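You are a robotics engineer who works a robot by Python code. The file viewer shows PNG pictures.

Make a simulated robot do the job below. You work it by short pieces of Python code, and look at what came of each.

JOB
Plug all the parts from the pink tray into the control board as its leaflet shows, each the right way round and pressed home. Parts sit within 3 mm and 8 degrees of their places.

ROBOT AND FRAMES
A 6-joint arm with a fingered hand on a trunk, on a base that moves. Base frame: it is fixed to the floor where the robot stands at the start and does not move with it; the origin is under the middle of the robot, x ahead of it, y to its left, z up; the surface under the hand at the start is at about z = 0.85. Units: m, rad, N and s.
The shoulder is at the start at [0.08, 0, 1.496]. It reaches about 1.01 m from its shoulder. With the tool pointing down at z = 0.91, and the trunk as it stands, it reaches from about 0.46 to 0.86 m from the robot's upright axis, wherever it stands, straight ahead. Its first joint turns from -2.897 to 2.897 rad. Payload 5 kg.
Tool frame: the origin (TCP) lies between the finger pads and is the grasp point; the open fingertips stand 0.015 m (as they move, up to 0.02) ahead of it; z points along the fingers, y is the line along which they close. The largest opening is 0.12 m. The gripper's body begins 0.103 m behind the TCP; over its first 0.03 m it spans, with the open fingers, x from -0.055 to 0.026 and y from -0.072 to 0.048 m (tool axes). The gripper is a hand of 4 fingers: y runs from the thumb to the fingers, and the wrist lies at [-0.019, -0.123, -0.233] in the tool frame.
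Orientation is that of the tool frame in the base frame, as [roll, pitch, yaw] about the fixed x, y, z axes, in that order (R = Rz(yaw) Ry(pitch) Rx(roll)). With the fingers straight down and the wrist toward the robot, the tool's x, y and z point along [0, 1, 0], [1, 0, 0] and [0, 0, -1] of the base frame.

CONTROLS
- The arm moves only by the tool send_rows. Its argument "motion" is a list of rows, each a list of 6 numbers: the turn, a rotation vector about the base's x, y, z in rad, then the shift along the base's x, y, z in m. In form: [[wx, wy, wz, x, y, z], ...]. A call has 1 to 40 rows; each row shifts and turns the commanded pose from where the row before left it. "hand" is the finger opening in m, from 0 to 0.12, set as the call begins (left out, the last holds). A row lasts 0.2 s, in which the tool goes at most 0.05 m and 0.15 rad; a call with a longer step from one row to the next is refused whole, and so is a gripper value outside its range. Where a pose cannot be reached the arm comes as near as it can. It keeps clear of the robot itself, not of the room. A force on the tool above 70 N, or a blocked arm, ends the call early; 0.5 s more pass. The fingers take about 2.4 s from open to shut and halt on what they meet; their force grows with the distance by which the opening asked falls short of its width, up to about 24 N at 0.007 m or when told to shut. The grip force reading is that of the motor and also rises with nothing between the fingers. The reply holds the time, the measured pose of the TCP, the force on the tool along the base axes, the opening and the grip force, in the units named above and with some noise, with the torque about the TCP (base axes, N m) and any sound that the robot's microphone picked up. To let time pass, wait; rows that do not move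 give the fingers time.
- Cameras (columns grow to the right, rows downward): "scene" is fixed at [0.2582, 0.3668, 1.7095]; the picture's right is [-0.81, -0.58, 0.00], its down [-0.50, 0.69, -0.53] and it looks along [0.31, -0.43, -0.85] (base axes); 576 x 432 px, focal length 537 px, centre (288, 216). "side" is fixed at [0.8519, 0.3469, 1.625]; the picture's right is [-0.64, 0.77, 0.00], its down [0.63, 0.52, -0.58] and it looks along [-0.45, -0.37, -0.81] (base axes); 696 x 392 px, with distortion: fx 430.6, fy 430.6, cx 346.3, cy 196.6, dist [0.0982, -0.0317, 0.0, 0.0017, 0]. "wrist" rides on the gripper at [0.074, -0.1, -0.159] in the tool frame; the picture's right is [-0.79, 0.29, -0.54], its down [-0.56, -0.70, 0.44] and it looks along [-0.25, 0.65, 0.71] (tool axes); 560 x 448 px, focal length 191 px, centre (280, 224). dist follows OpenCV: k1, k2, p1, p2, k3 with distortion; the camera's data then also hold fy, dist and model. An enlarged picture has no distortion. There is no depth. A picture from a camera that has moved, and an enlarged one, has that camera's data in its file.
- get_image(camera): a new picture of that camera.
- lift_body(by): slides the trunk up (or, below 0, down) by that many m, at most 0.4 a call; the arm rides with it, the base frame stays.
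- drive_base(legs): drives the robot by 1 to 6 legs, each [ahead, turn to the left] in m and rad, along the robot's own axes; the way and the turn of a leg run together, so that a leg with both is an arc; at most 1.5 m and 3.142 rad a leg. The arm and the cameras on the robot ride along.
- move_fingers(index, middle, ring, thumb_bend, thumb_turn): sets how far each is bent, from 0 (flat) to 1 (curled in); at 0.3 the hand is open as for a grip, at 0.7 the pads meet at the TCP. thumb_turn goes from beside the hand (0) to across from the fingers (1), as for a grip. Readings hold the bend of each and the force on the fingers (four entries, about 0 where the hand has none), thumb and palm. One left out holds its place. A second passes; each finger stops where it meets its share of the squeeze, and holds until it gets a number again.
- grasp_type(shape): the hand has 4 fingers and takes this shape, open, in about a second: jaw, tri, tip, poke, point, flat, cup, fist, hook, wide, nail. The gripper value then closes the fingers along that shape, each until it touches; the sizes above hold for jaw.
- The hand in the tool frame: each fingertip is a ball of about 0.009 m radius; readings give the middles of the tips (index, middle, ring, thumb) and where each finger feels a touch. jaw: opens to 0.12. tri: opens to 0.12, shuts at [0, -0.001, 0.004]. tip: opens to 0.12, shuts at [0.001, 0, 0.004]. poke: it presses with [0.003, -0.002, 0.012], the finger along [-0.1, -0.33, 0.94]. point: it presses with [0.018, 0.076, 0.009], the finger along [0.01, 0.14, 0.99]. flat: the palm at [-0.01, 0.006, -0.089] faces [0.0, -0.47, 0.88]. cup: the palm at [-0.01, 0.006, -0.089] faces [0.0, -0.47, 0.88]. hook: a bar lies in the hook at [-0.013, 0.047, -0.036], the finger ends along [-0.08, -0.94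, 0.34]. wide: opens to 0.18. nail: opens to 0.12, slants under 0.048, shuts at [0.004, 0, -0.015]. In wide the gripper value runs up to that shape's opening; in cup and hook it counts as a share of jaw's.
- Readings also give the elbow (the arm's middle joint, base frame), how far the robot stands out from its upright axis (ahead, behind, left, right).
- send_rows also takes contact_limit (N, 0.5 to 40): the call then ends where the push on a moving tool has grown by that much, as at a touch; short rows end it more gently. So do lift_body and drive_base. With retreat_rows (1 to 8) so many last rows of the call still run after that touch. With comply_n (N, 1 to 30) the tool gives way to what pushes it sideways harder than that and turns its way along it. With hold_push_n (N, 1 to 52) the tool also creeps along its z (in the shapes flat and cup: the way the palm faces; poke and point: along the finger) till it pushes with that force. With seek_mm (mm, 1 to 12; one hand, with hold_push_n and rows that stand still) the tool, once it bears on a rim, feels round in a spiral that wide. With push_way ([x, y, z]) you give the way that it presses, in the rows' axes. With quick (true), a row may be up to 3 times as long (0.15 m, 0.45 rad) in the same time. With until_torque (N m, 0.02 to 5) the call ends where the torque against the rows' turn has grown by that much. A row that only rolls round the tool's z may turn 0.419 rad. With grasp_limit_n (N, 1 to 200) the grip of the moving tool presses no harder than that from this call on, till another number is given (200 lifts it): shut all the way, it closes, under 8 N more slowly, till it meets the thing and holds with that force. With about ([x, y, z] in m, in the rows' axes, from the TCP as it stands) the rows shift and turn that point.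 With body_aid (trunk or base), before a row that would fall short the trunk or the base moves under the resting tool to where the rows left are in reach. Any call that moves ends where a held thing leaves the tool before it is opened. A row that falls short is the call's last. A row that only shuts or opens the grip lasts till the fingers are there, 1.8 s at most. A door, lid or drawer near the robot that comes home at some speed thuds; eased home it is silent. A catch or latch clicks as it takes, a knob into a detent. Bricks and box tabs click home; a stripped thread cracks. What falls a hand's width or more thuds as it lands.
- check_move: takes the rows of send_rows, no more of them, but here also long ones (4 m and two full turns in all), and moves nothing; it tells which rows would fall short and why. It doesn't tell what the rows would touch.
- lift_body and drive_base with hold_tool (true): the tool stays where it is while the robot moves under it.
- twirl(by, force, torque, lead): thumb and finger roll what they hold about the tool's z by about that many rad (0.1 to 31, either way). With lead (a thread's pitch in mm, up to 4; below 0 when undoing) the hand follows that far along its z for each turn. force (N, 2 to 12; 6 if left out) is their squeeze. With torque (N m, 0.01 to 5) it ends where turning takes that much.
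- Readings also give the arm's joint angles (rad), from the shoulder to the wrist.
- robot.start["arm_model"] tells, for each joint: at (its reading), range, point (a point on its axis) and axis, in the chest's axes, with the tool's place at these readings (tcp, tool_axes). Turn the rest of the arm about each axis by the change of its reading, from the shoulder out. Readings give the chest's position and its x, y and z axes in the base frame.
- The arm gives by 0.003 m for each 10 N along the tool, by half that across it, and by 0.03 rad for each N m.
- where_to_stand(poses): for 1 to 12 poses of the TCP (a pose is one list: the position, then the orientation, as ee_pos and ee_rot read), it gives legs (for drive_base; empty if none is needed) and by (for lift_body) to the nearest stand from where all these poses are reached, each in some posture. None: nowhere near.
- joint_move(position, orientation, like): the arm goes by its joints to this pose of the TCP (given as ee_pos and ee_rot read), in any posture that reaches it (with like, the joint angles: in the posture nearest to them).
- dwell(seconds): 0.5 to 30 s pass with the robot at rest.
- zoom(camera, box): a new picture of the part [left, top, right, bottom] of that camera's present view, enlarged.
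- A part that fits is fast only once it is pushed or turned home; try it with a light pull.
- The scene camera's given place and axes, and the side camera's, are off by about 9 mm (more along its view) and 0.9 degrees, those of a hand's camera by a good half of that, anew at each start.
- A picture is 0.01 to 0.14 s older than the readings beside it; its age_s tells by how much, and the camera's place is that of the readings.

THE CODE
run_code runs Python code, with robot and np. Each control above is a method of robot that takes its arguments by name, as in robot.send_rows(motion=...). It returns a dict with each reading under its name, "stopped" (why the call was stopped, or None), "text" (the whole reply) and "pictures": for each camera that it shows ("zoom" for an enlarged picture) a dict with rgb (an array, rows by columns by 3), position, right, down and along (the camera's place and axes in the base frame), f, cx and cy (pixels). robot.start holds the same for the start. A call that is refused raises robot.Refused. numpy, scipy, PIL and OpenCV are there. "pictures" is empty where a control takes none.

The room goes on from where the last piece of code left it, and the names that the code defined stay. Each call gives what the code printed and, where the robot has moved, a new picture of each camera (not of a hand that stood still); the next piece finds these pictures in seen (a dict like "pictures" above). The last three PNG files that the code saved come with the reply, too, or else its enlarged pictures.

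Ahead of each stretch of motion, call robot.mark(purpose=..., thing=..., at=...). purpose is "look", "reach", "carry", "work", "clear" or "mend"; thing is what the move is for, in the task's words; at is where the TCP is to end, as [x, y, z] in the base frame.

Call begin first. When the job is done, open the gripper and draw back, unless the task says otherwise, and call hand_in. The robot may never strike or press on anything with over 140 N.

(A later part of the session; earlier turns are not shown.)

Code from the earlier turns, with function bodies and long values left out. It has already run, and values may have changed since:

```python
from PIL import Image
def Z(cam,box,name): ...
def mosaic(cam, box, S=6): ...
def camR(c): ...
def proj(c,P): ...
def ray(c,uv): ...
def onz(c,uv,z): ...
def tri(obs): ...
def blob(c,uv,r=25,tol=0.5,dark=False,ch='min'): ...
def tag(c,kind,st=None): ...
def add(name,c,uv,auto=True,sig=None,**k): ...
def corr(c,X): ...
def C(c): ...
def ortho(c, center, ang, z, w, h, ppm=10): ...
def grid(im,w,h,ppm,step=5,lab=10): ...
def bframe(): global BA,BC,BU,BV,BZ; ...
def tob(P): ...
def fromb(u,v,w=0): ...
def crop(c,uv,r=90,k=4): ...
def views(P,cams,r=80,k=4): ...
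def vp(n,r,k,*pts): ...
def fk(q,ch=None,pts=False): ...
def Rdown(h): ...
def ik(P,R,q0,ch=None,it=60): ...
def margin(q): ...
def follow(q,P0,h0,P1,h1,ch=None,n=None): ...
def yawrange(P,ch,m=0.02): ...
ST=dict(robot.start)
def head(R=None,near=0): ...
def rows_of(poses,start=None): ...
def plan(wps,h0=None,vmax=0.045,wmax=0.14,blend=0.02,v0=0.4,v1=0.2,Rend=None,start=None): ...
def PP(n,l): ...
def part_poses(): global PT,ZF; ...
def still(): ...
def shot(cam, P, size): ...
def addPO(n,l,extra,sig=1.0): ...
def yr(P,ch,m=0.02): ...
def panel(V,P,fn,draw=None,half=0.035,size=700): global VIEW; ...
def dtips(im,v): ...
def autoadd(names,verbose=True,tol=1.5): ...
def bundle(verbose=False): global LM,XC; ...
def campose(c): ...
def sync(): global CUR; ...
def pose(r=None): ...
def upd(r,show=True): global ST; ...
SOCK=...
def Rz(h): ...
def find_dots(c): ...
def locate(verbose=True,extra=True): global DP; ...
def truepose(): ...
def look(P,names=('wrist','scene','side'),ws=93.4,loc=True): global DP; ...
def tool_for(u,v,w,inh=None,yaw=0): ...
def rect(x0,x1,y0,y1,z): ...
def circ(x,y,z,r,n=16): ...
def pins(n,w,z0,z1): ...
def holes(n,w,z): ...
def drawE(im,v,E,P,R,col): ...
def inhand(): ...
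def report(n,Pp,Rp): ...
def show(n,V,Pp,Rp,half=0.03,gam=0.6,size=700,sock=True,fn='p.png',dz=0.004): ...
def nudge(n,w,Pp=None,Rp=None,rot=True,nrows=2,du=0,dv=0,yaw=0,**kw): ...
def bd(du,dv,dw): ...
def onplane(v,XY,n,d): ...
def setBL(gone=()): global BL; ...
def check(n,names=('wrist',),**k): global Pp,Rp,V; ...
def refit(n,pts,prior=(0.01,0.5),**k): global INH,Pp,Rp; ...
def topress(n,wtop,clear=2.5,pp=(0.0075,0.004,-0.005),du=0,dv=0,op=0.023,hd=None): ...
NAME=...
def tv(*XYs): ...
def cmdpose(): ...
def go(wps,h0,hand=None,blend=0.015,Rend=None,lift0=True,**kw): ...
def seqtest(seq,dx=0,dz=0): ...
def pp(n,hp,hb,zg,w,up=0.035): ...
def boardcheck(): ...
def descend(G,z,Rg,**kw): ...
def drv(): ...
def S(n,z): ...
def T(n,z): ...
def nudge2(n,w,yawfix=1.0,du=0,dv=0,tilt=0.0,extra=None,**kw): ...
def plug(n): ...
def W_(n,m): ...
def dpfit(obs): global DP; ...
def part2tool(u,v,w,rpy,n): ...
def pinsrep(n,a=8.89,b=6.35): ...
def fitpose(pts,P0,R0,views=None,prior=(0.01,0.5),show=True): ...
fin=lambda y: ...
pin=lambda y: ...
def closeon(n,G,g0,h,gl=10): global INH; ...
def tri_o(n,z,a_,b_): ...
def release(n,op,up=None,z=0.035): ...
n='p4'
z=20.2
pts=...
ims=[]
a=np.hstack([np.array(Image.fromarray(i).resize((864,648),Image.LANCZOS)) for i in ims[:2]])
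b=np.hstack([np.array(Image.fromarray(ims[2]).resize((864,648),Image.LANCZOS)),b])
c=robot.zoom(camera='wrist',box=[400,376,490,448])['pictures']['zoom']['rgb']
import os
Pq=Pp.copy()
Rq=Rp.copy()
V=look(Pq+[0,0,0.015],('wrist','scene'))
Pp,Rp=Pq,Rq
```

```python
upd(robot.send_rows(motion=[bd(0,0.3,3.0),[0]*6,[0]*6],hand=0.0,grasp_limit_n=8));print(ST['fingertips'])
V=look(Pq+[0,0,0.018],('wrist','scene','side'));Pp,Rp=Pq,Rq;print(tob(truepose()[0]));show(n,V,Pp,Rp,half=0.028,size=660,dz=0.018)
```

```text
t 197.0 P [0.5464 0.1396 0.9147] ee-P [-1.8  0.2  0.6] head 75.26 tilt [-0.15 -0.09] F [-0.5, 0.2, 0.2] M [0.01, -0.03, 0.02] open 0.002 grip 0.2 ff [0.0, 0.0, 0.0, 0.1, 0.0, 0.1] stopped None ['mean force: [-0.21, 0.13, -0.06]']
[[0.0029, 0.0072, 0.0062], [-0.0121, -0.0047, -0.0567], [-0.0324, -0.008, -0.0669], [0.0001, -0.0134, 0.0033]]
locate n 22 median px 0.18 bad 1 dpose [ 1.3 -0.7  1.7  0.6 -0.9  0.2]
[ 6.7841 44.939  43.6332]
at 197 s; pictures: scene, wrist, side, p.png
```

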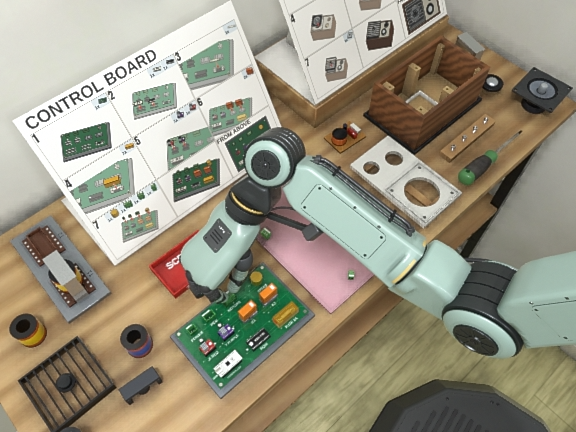

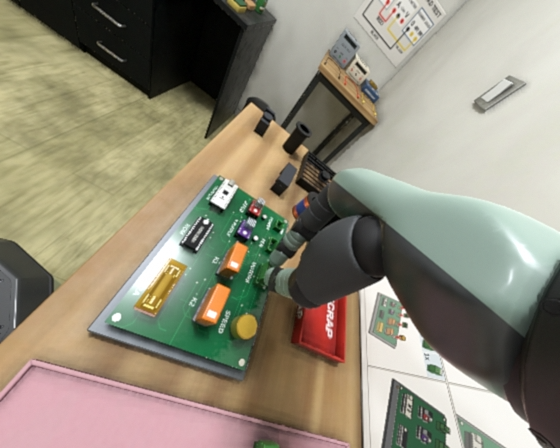

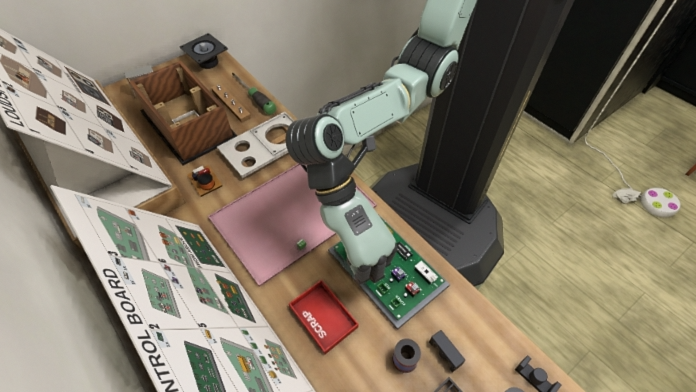

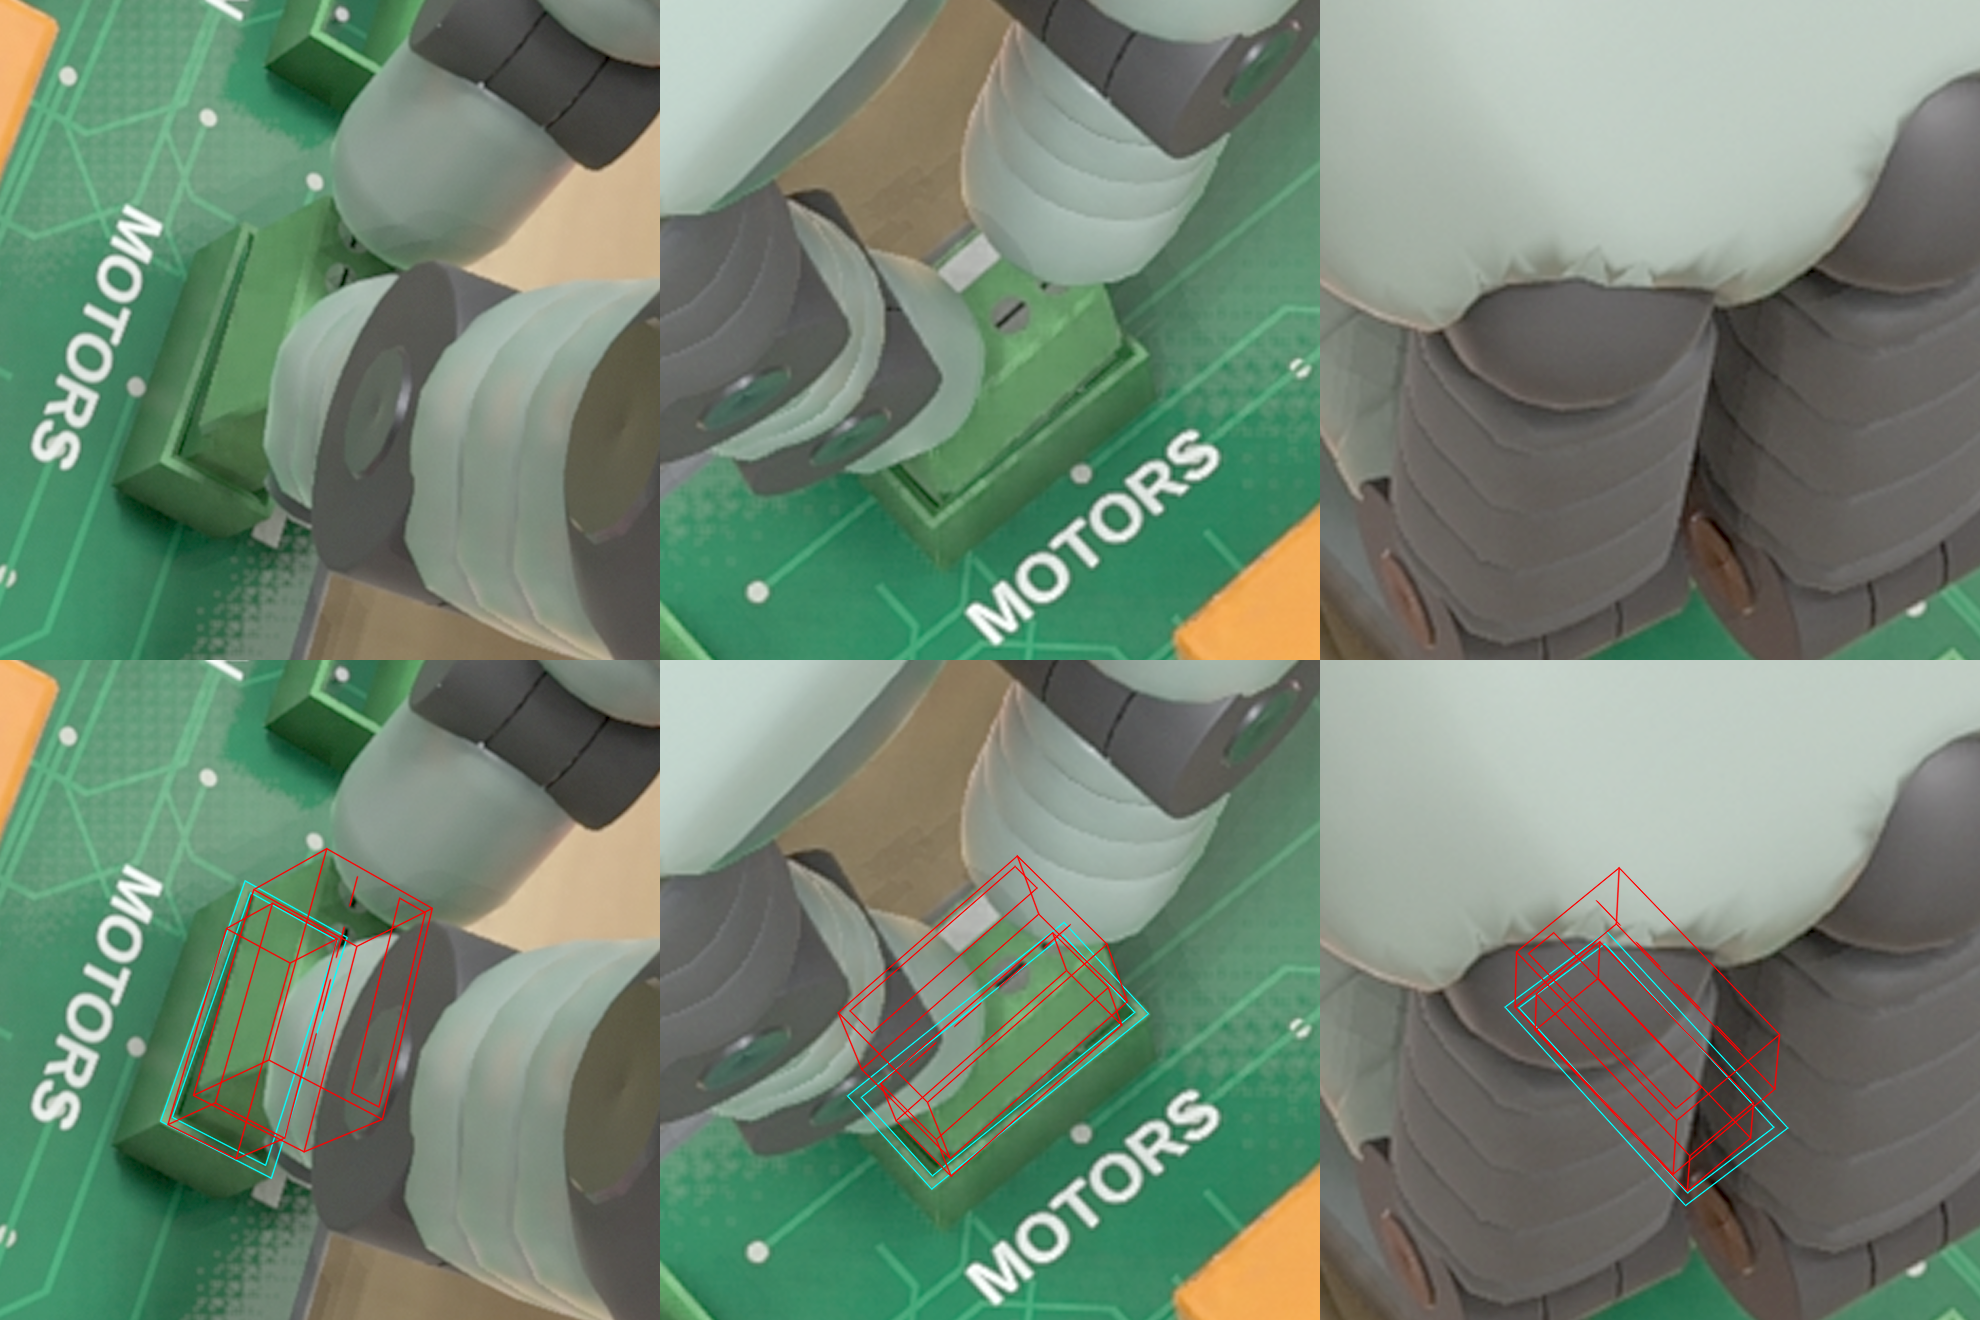

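```python
upd(robot.send_rows(motion=[bd(6.5,1.8,0),bd(0.5,0.2,-2.5),bd(0,0,-3.5),bd(0,0,-3.5),bd(0,0,-3),bd(0,0,-2.5),bd(0,0,-1.5)],contact_limit=24,grasp_limit_n=24));print(ST['fingertips'])
V=look(Pq+[0,0,0.012],('wrist','scene'));print(tob(truepose()[0]));Pp,Rp=fromb(*SOCK[n],2),Rz(np.degrees(BA));show(n,V,Pp,Rp,half=0.024,size=900,dz=0.014)
```

```text
t 198.8 P [0.5465 0.1319 0.9078] ee-P [-1.3  0.7  1.1] head 75.41 tilt [0.14 0.53] F [-2.1, 2.6, 17.5] M [0.14, 0.12, 0.01] open 0.0 grip 23.4 ff [0.0, 0.0, 0.0, 0.0, 0.0, 0.0] stopped None ['heard: snap']
[[0.0028, 0.0024, 0.0041], [-0.0121, -0.0032, -0.0688], [-0.0332, -0.0054, -0.0773], [-0.0015, -0.0072, 0.003]]
locate n 21 median px 0.20 bad 1 dpose [-0.5  0.1  0.4  0.7 -0.8  0.2]
[14.2266 46.5977 36.6521]
at 199 s; pictures: scene, wrist, side, p.png
```

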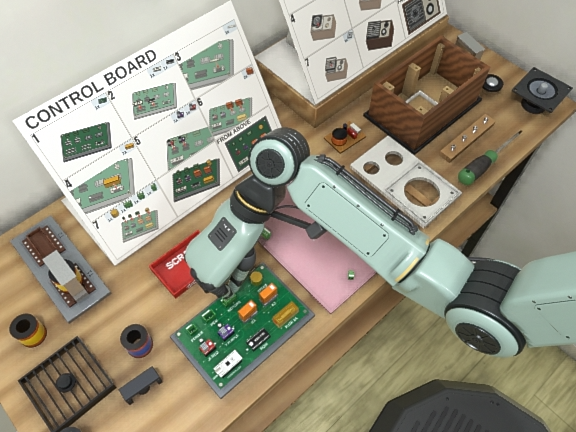

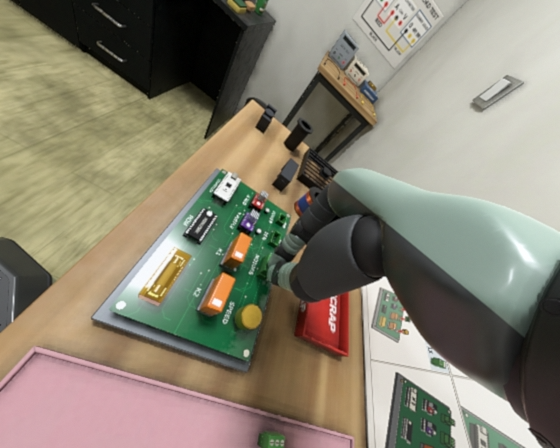

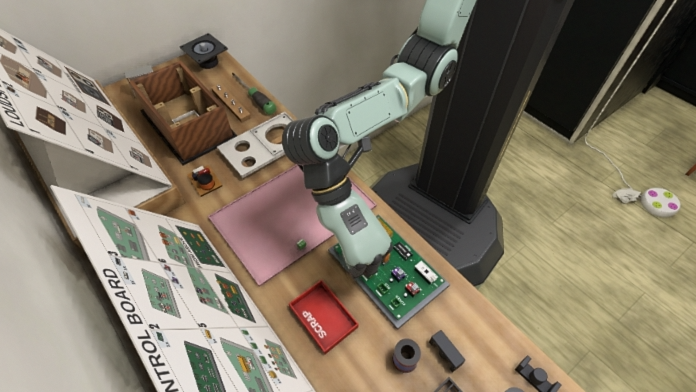

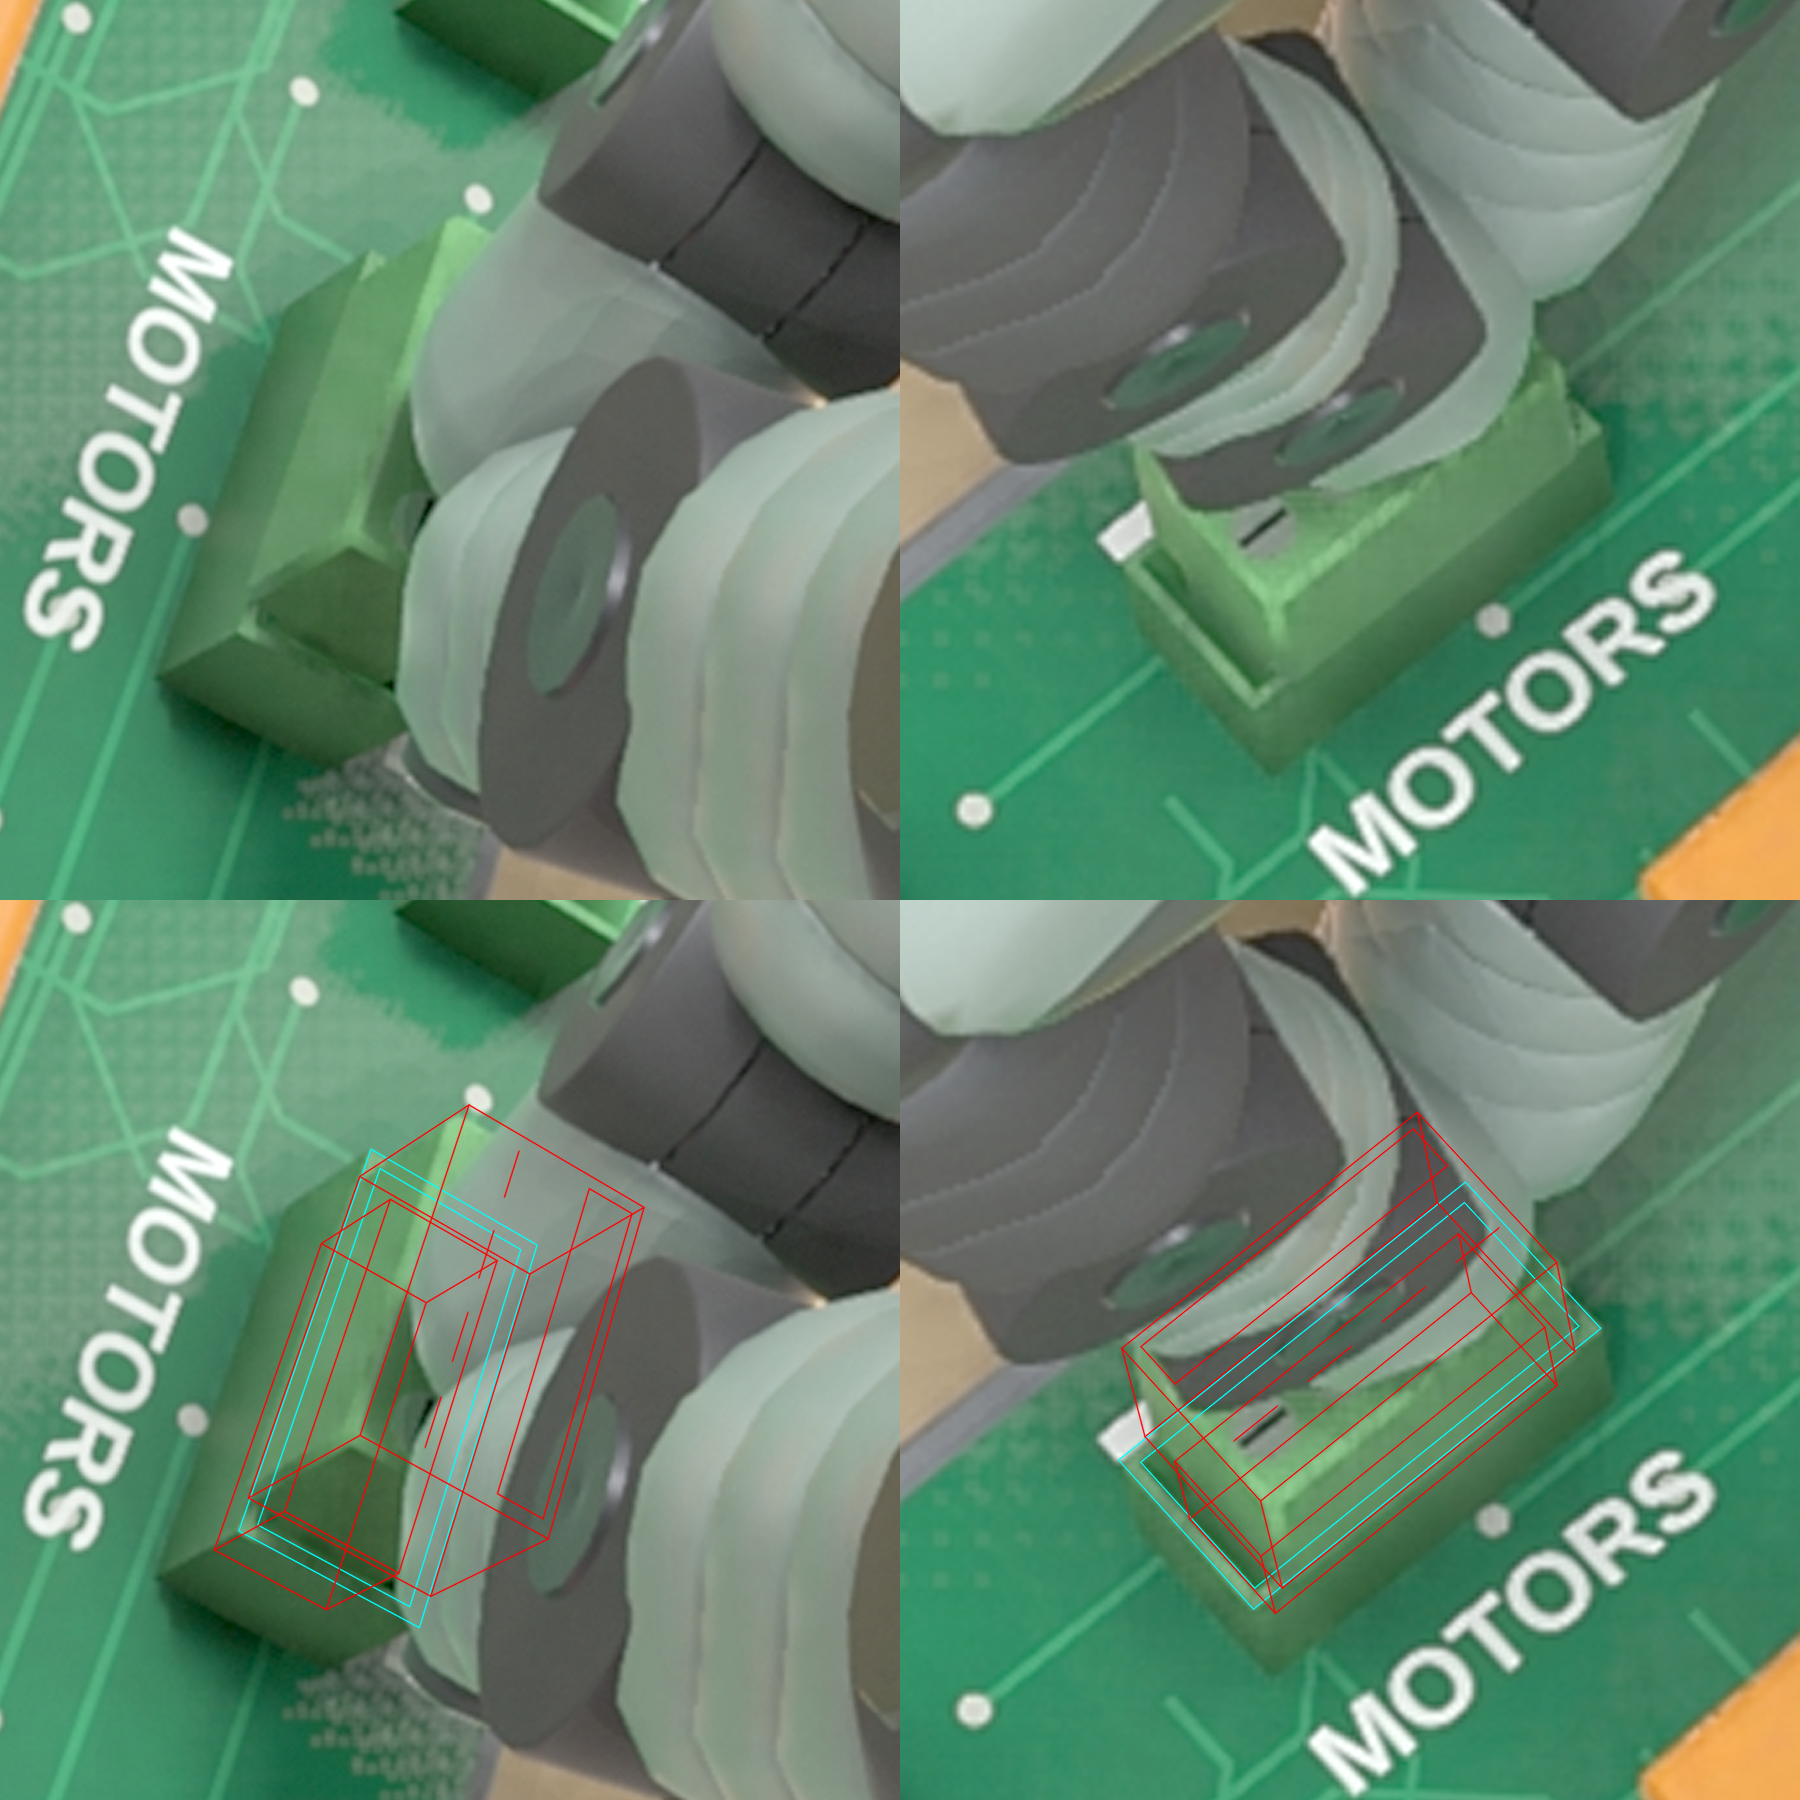

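```python
for dz in (0.03,0.04,0.05):
    print(dz)
    print(' p2',seqtest([(S('p4',0.94),70),(T('p2',0.93),28),(T('p2',0.873),28),(T('p2',0.935),28),(S('p2',0.935),-90),(S('p2',0.92),-105),(S('p2',0.885),-105),(S('p2',0.925),-105)],0,dz))
    print(' p3',seqtest([(S('p2',0.91),-105),(S('p2',0.935),-100),(T('p3',0.93),-97),(T('p3',0.873),-99),(T('p3',0.935),-95),(S('p3',0.935),-15),(S('p3',0.885),-15),(S('p3',0.99),-15)],0,dz))
print(ST['chest position'])
```

```text
0.03
 p2 every row is in reach
 p3 every row is in reach
0.04
 p2 every row is in reach
 p3 every row is in reach
0.05
 p2 every row is in reach
 p3 every row is in reach
[-0.0561, 0.0001, 1.4499]
at 199 s; pictures: scene, wrist, side
```

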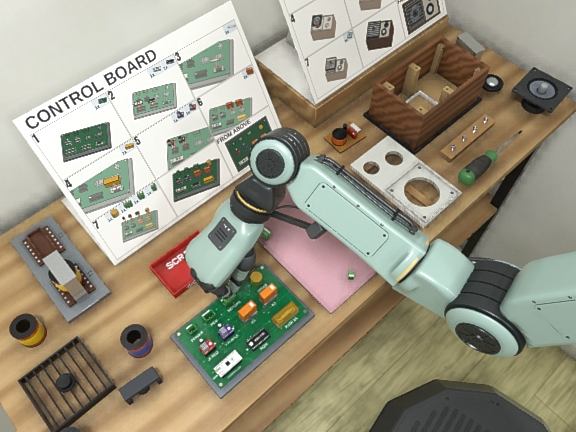

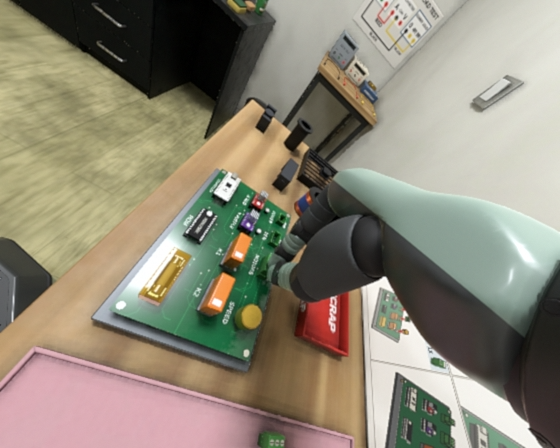

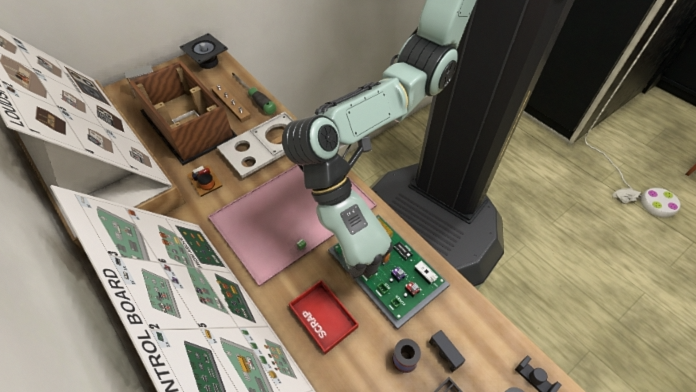

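```python
robot.mark(purpose='clear',thing=NAME['p4'],at=(truepose()[0]+[0,0,0.035]).tolist())
upd(robot.lift_body(by=0.04))
DP=np.zeros(6)
n='p2';hh=PT[n][1]-3;Rg=Rdown(hh);g0=np.r_[PT[n][0][:2],ZF]
G=np.r_[PT[n][0][:2],0.8745]-Rg@[0.001,-0.0012,0]
robot.mark(purpose='reach',thing=NAME[n],at=G.tolist())
go([(G+[0.004,0.005,0.058],hh),(G+[0,0,0.026],hh)],75,hand=0.024,blend=0.022)
V=look(g0+[0,0,0.012]);Pp,Rp=g0,Rz(PT[n][1]);show(n,V,Pp,Rp,half=0.025,size=660,sock=False,dz=0.012)
```

```text
t 200.0 P [0.5475 0.1311 0.9369] ee-P [-1.  -0.9  1.3] head 75.33 tilt [-0.22  0.05] F [0.0, 0.1, 0.3] M [-0.02, 0.01, 0.0] open 0.0 grip 23.8 ff [0.1, 0.0, 0.0, 0.0, 0.0, 0.0] stopped None []
9 rows every row is in reach
t 202.2 P [ 0.4075 -0.0274  0.9029] ee-P [-1.5  0.1  0.5] head 28.67 tilt [0.2  0.19] F [0.0, 0.2, -0.8] M [0.02, 0.03, 0.0] open 0.0241 grip 0.0 ff [0.1, 0.0, 0.0, 0.0, 0.0, 0.0] stopped None []
locate n 10 median px 0.30 bad 0 dpose [-1.8 -0.9 -0.5 -0.  -0.5 -0.5]
at 202 s; pictures: scene, wrist, side, p.png
```

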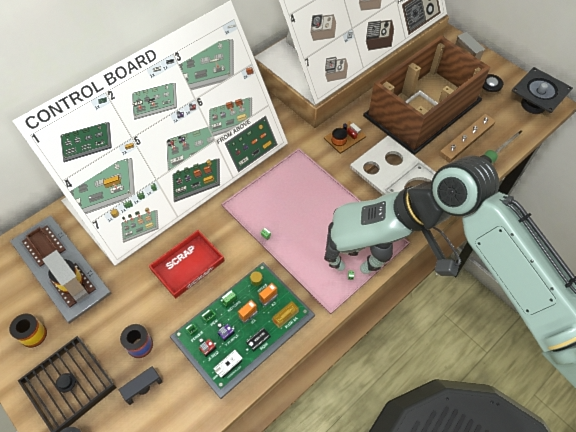

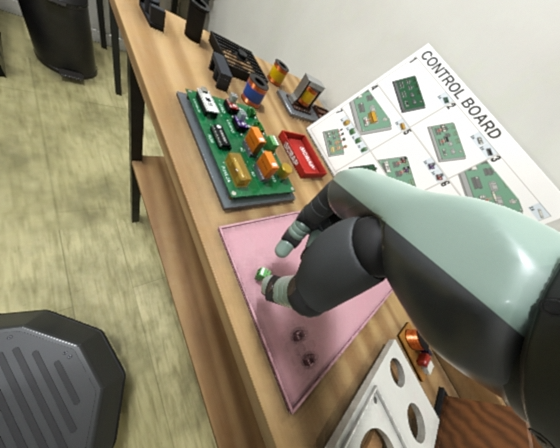

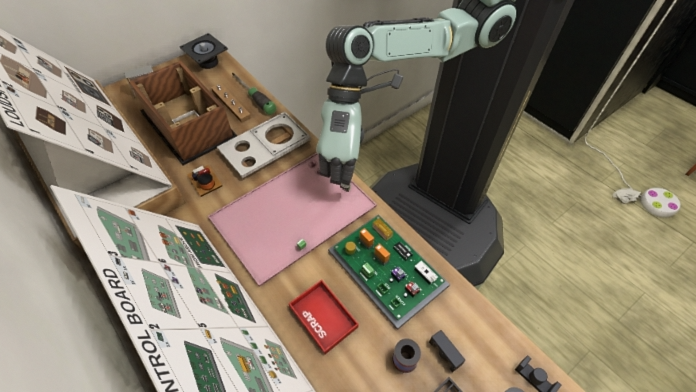

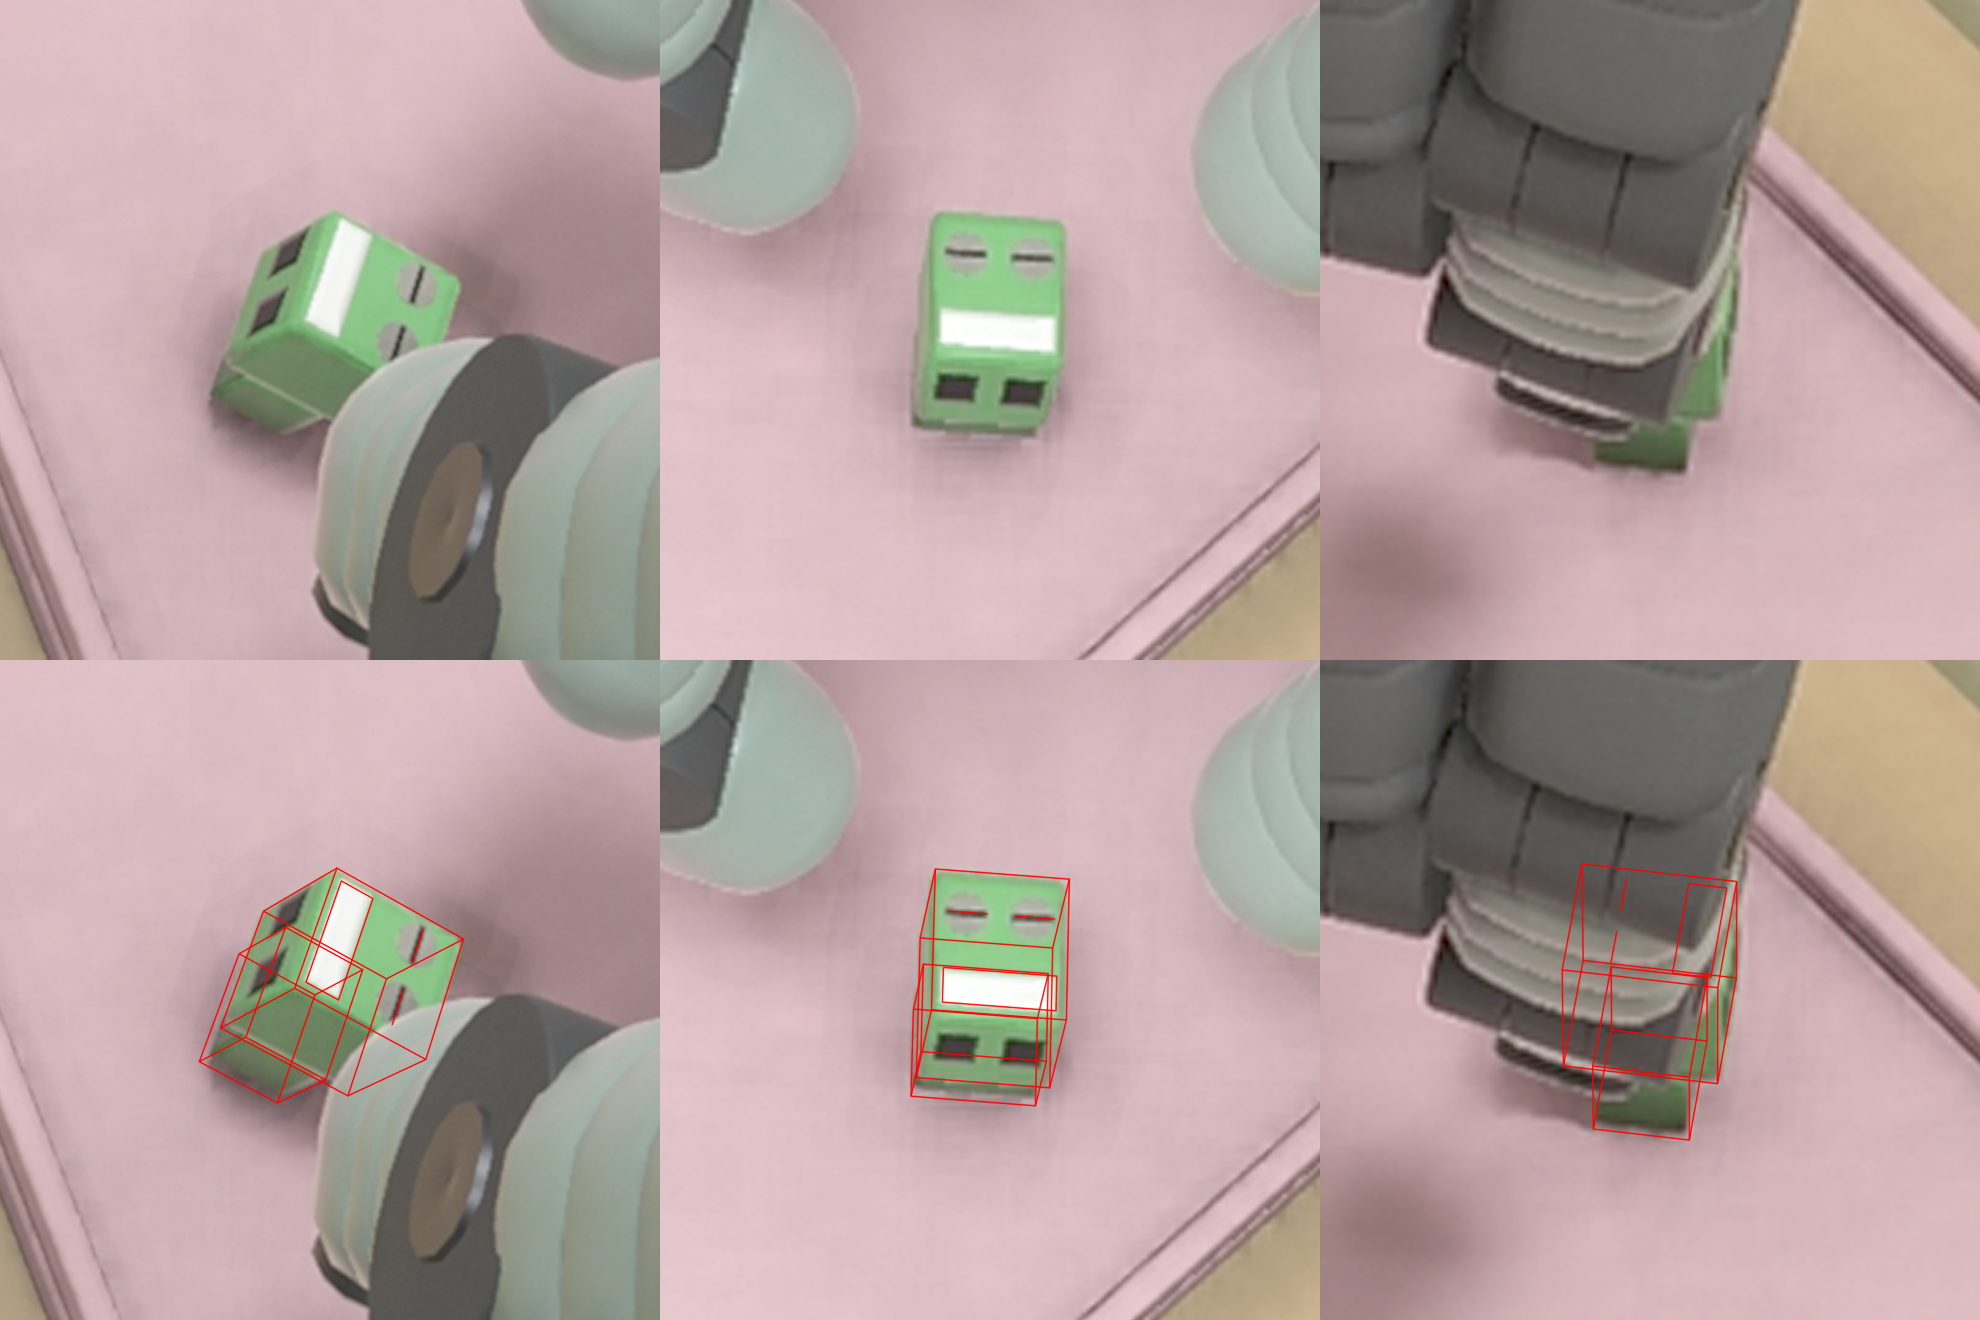

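```python
G=np.r_[PT[n][0][:2],0.874]-Rg@[0.0012,-0.0012,0]
descend(G,G[2],Rg,contact_limit=5)
V=look(g0+[0,0,0.012],('wrist','scene'));Pt,Rt=truepose();print((G-Pt)*1000, Rt.T@(g0-Pt)*1000, ST['fingertips']);show(n,V,Pp,Rp,half=0.025,size=900,sock=False,dz=0.012)
```

```text
t 203.7 P [ 0.4085 -0.0281  0.8748] ee-P [-0.1  1.  -0.5] head 28.16 tilt [-0.28 -0.24] F [-0.9, 0.3, 0.2] M [0.01, -0.03, 0.0] open 0.0241 grip 0.1 ff [0.1, 0.1, 0.1, 0.0, 0.1, 0.1] stopped None []
locate n 10 median px 0.50 bad 1 dpose [-0.9  0.  -0.6  0.4 -0.1 -0.7]
[-0.3254  0.4265 -0.0342] [ 1.771  -1.1494 20.8615] [[0.0015, 0.0208, 0.0043], [-0.011, -0.0045, -0.0544], [-0.0331, -0.0088, -0.0658], [0.0001, -0.0224, 0.0052]]
at 204 s; pictures: scene, wrist, side, p.png
```

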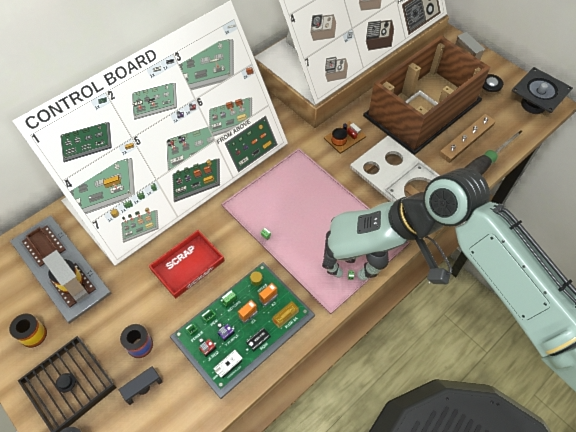

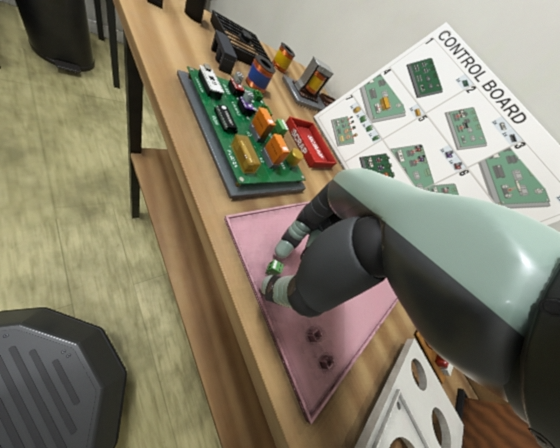

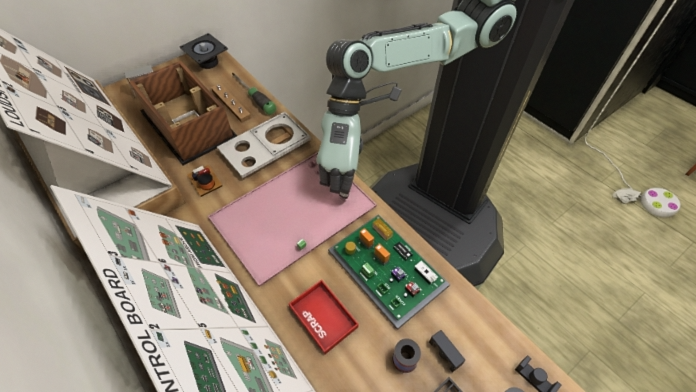

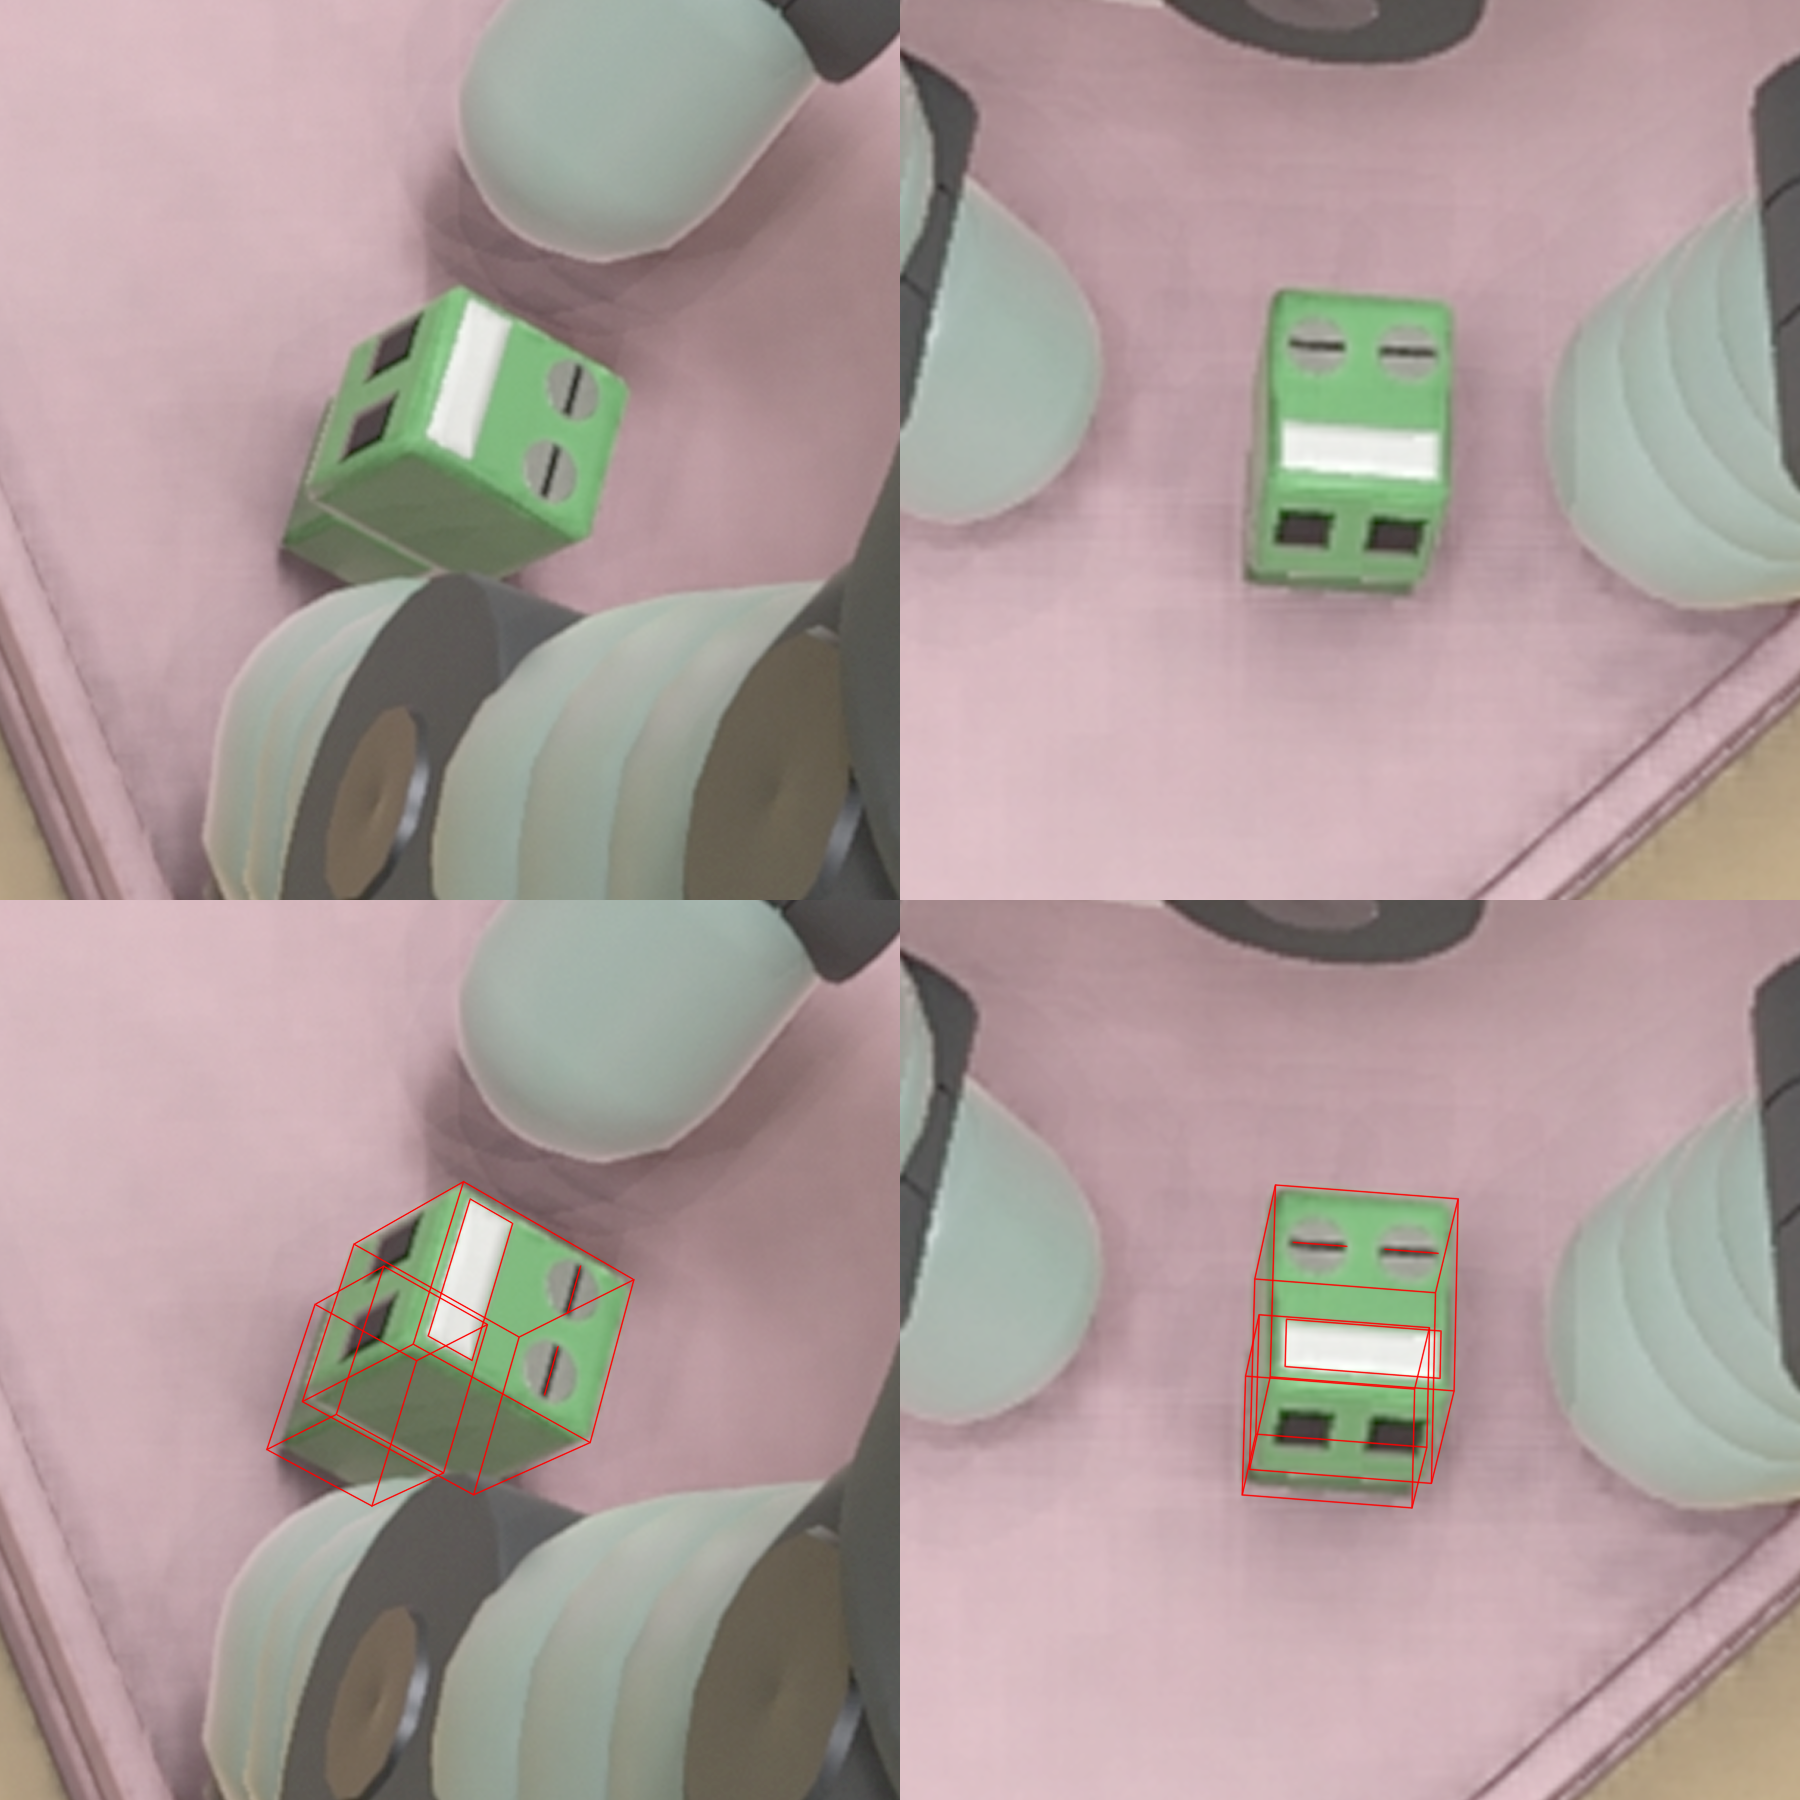

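```python
closeon(n,truepose()[0],g0,PT[n][1],8)
check(n,('wrist','scene'),half=0.02,sock=False,dz=0.012)
```

```text
t 205.7 P [ 0.4085 -0.028   0.8746] ee-P [-0.1  0.8 -0.4] head 28.16 tilt [-0.22 -0.26] F [0.3, -0.3, -0.3] M [0.01, 0.01, -0.03] open 0.0077 grip 8.2 ff [6.7, 0.1, 0.0, 0.0, 6.5, 0.0] stopped None ['mean force: [0.07, -0.06, -0.01]', 'touch: [[0.0021, 0.0052, 0.0037], -, -, [0.0009, -0.0048, 0.004]]']
[[0.002, 0.0123, 0.0052], [-0.0113, -0.0041, -0.0666], [-0.0333, -0.0071, -0.0767], [-0.0002, -0.0128, 0.0028]]
locate n 10 median px 0.59 bad 2 dpose [-0.8 -0.  -0.8  0.5 -0.1 -0.7]
[ 1.8056 -1.2265 20.6992]
locate n 10 median px 0.59 bad 2 dpose [-0.8 -0.  -0.8  0.5 -0.1 -0.7]
p2 du,dv,w (mm) [ 267.49 -103.01  -18.13] roll,pitch,yaw [  0.    0.  132.9]
at 206 s; pictures: scene, wrist, side, p.png
```

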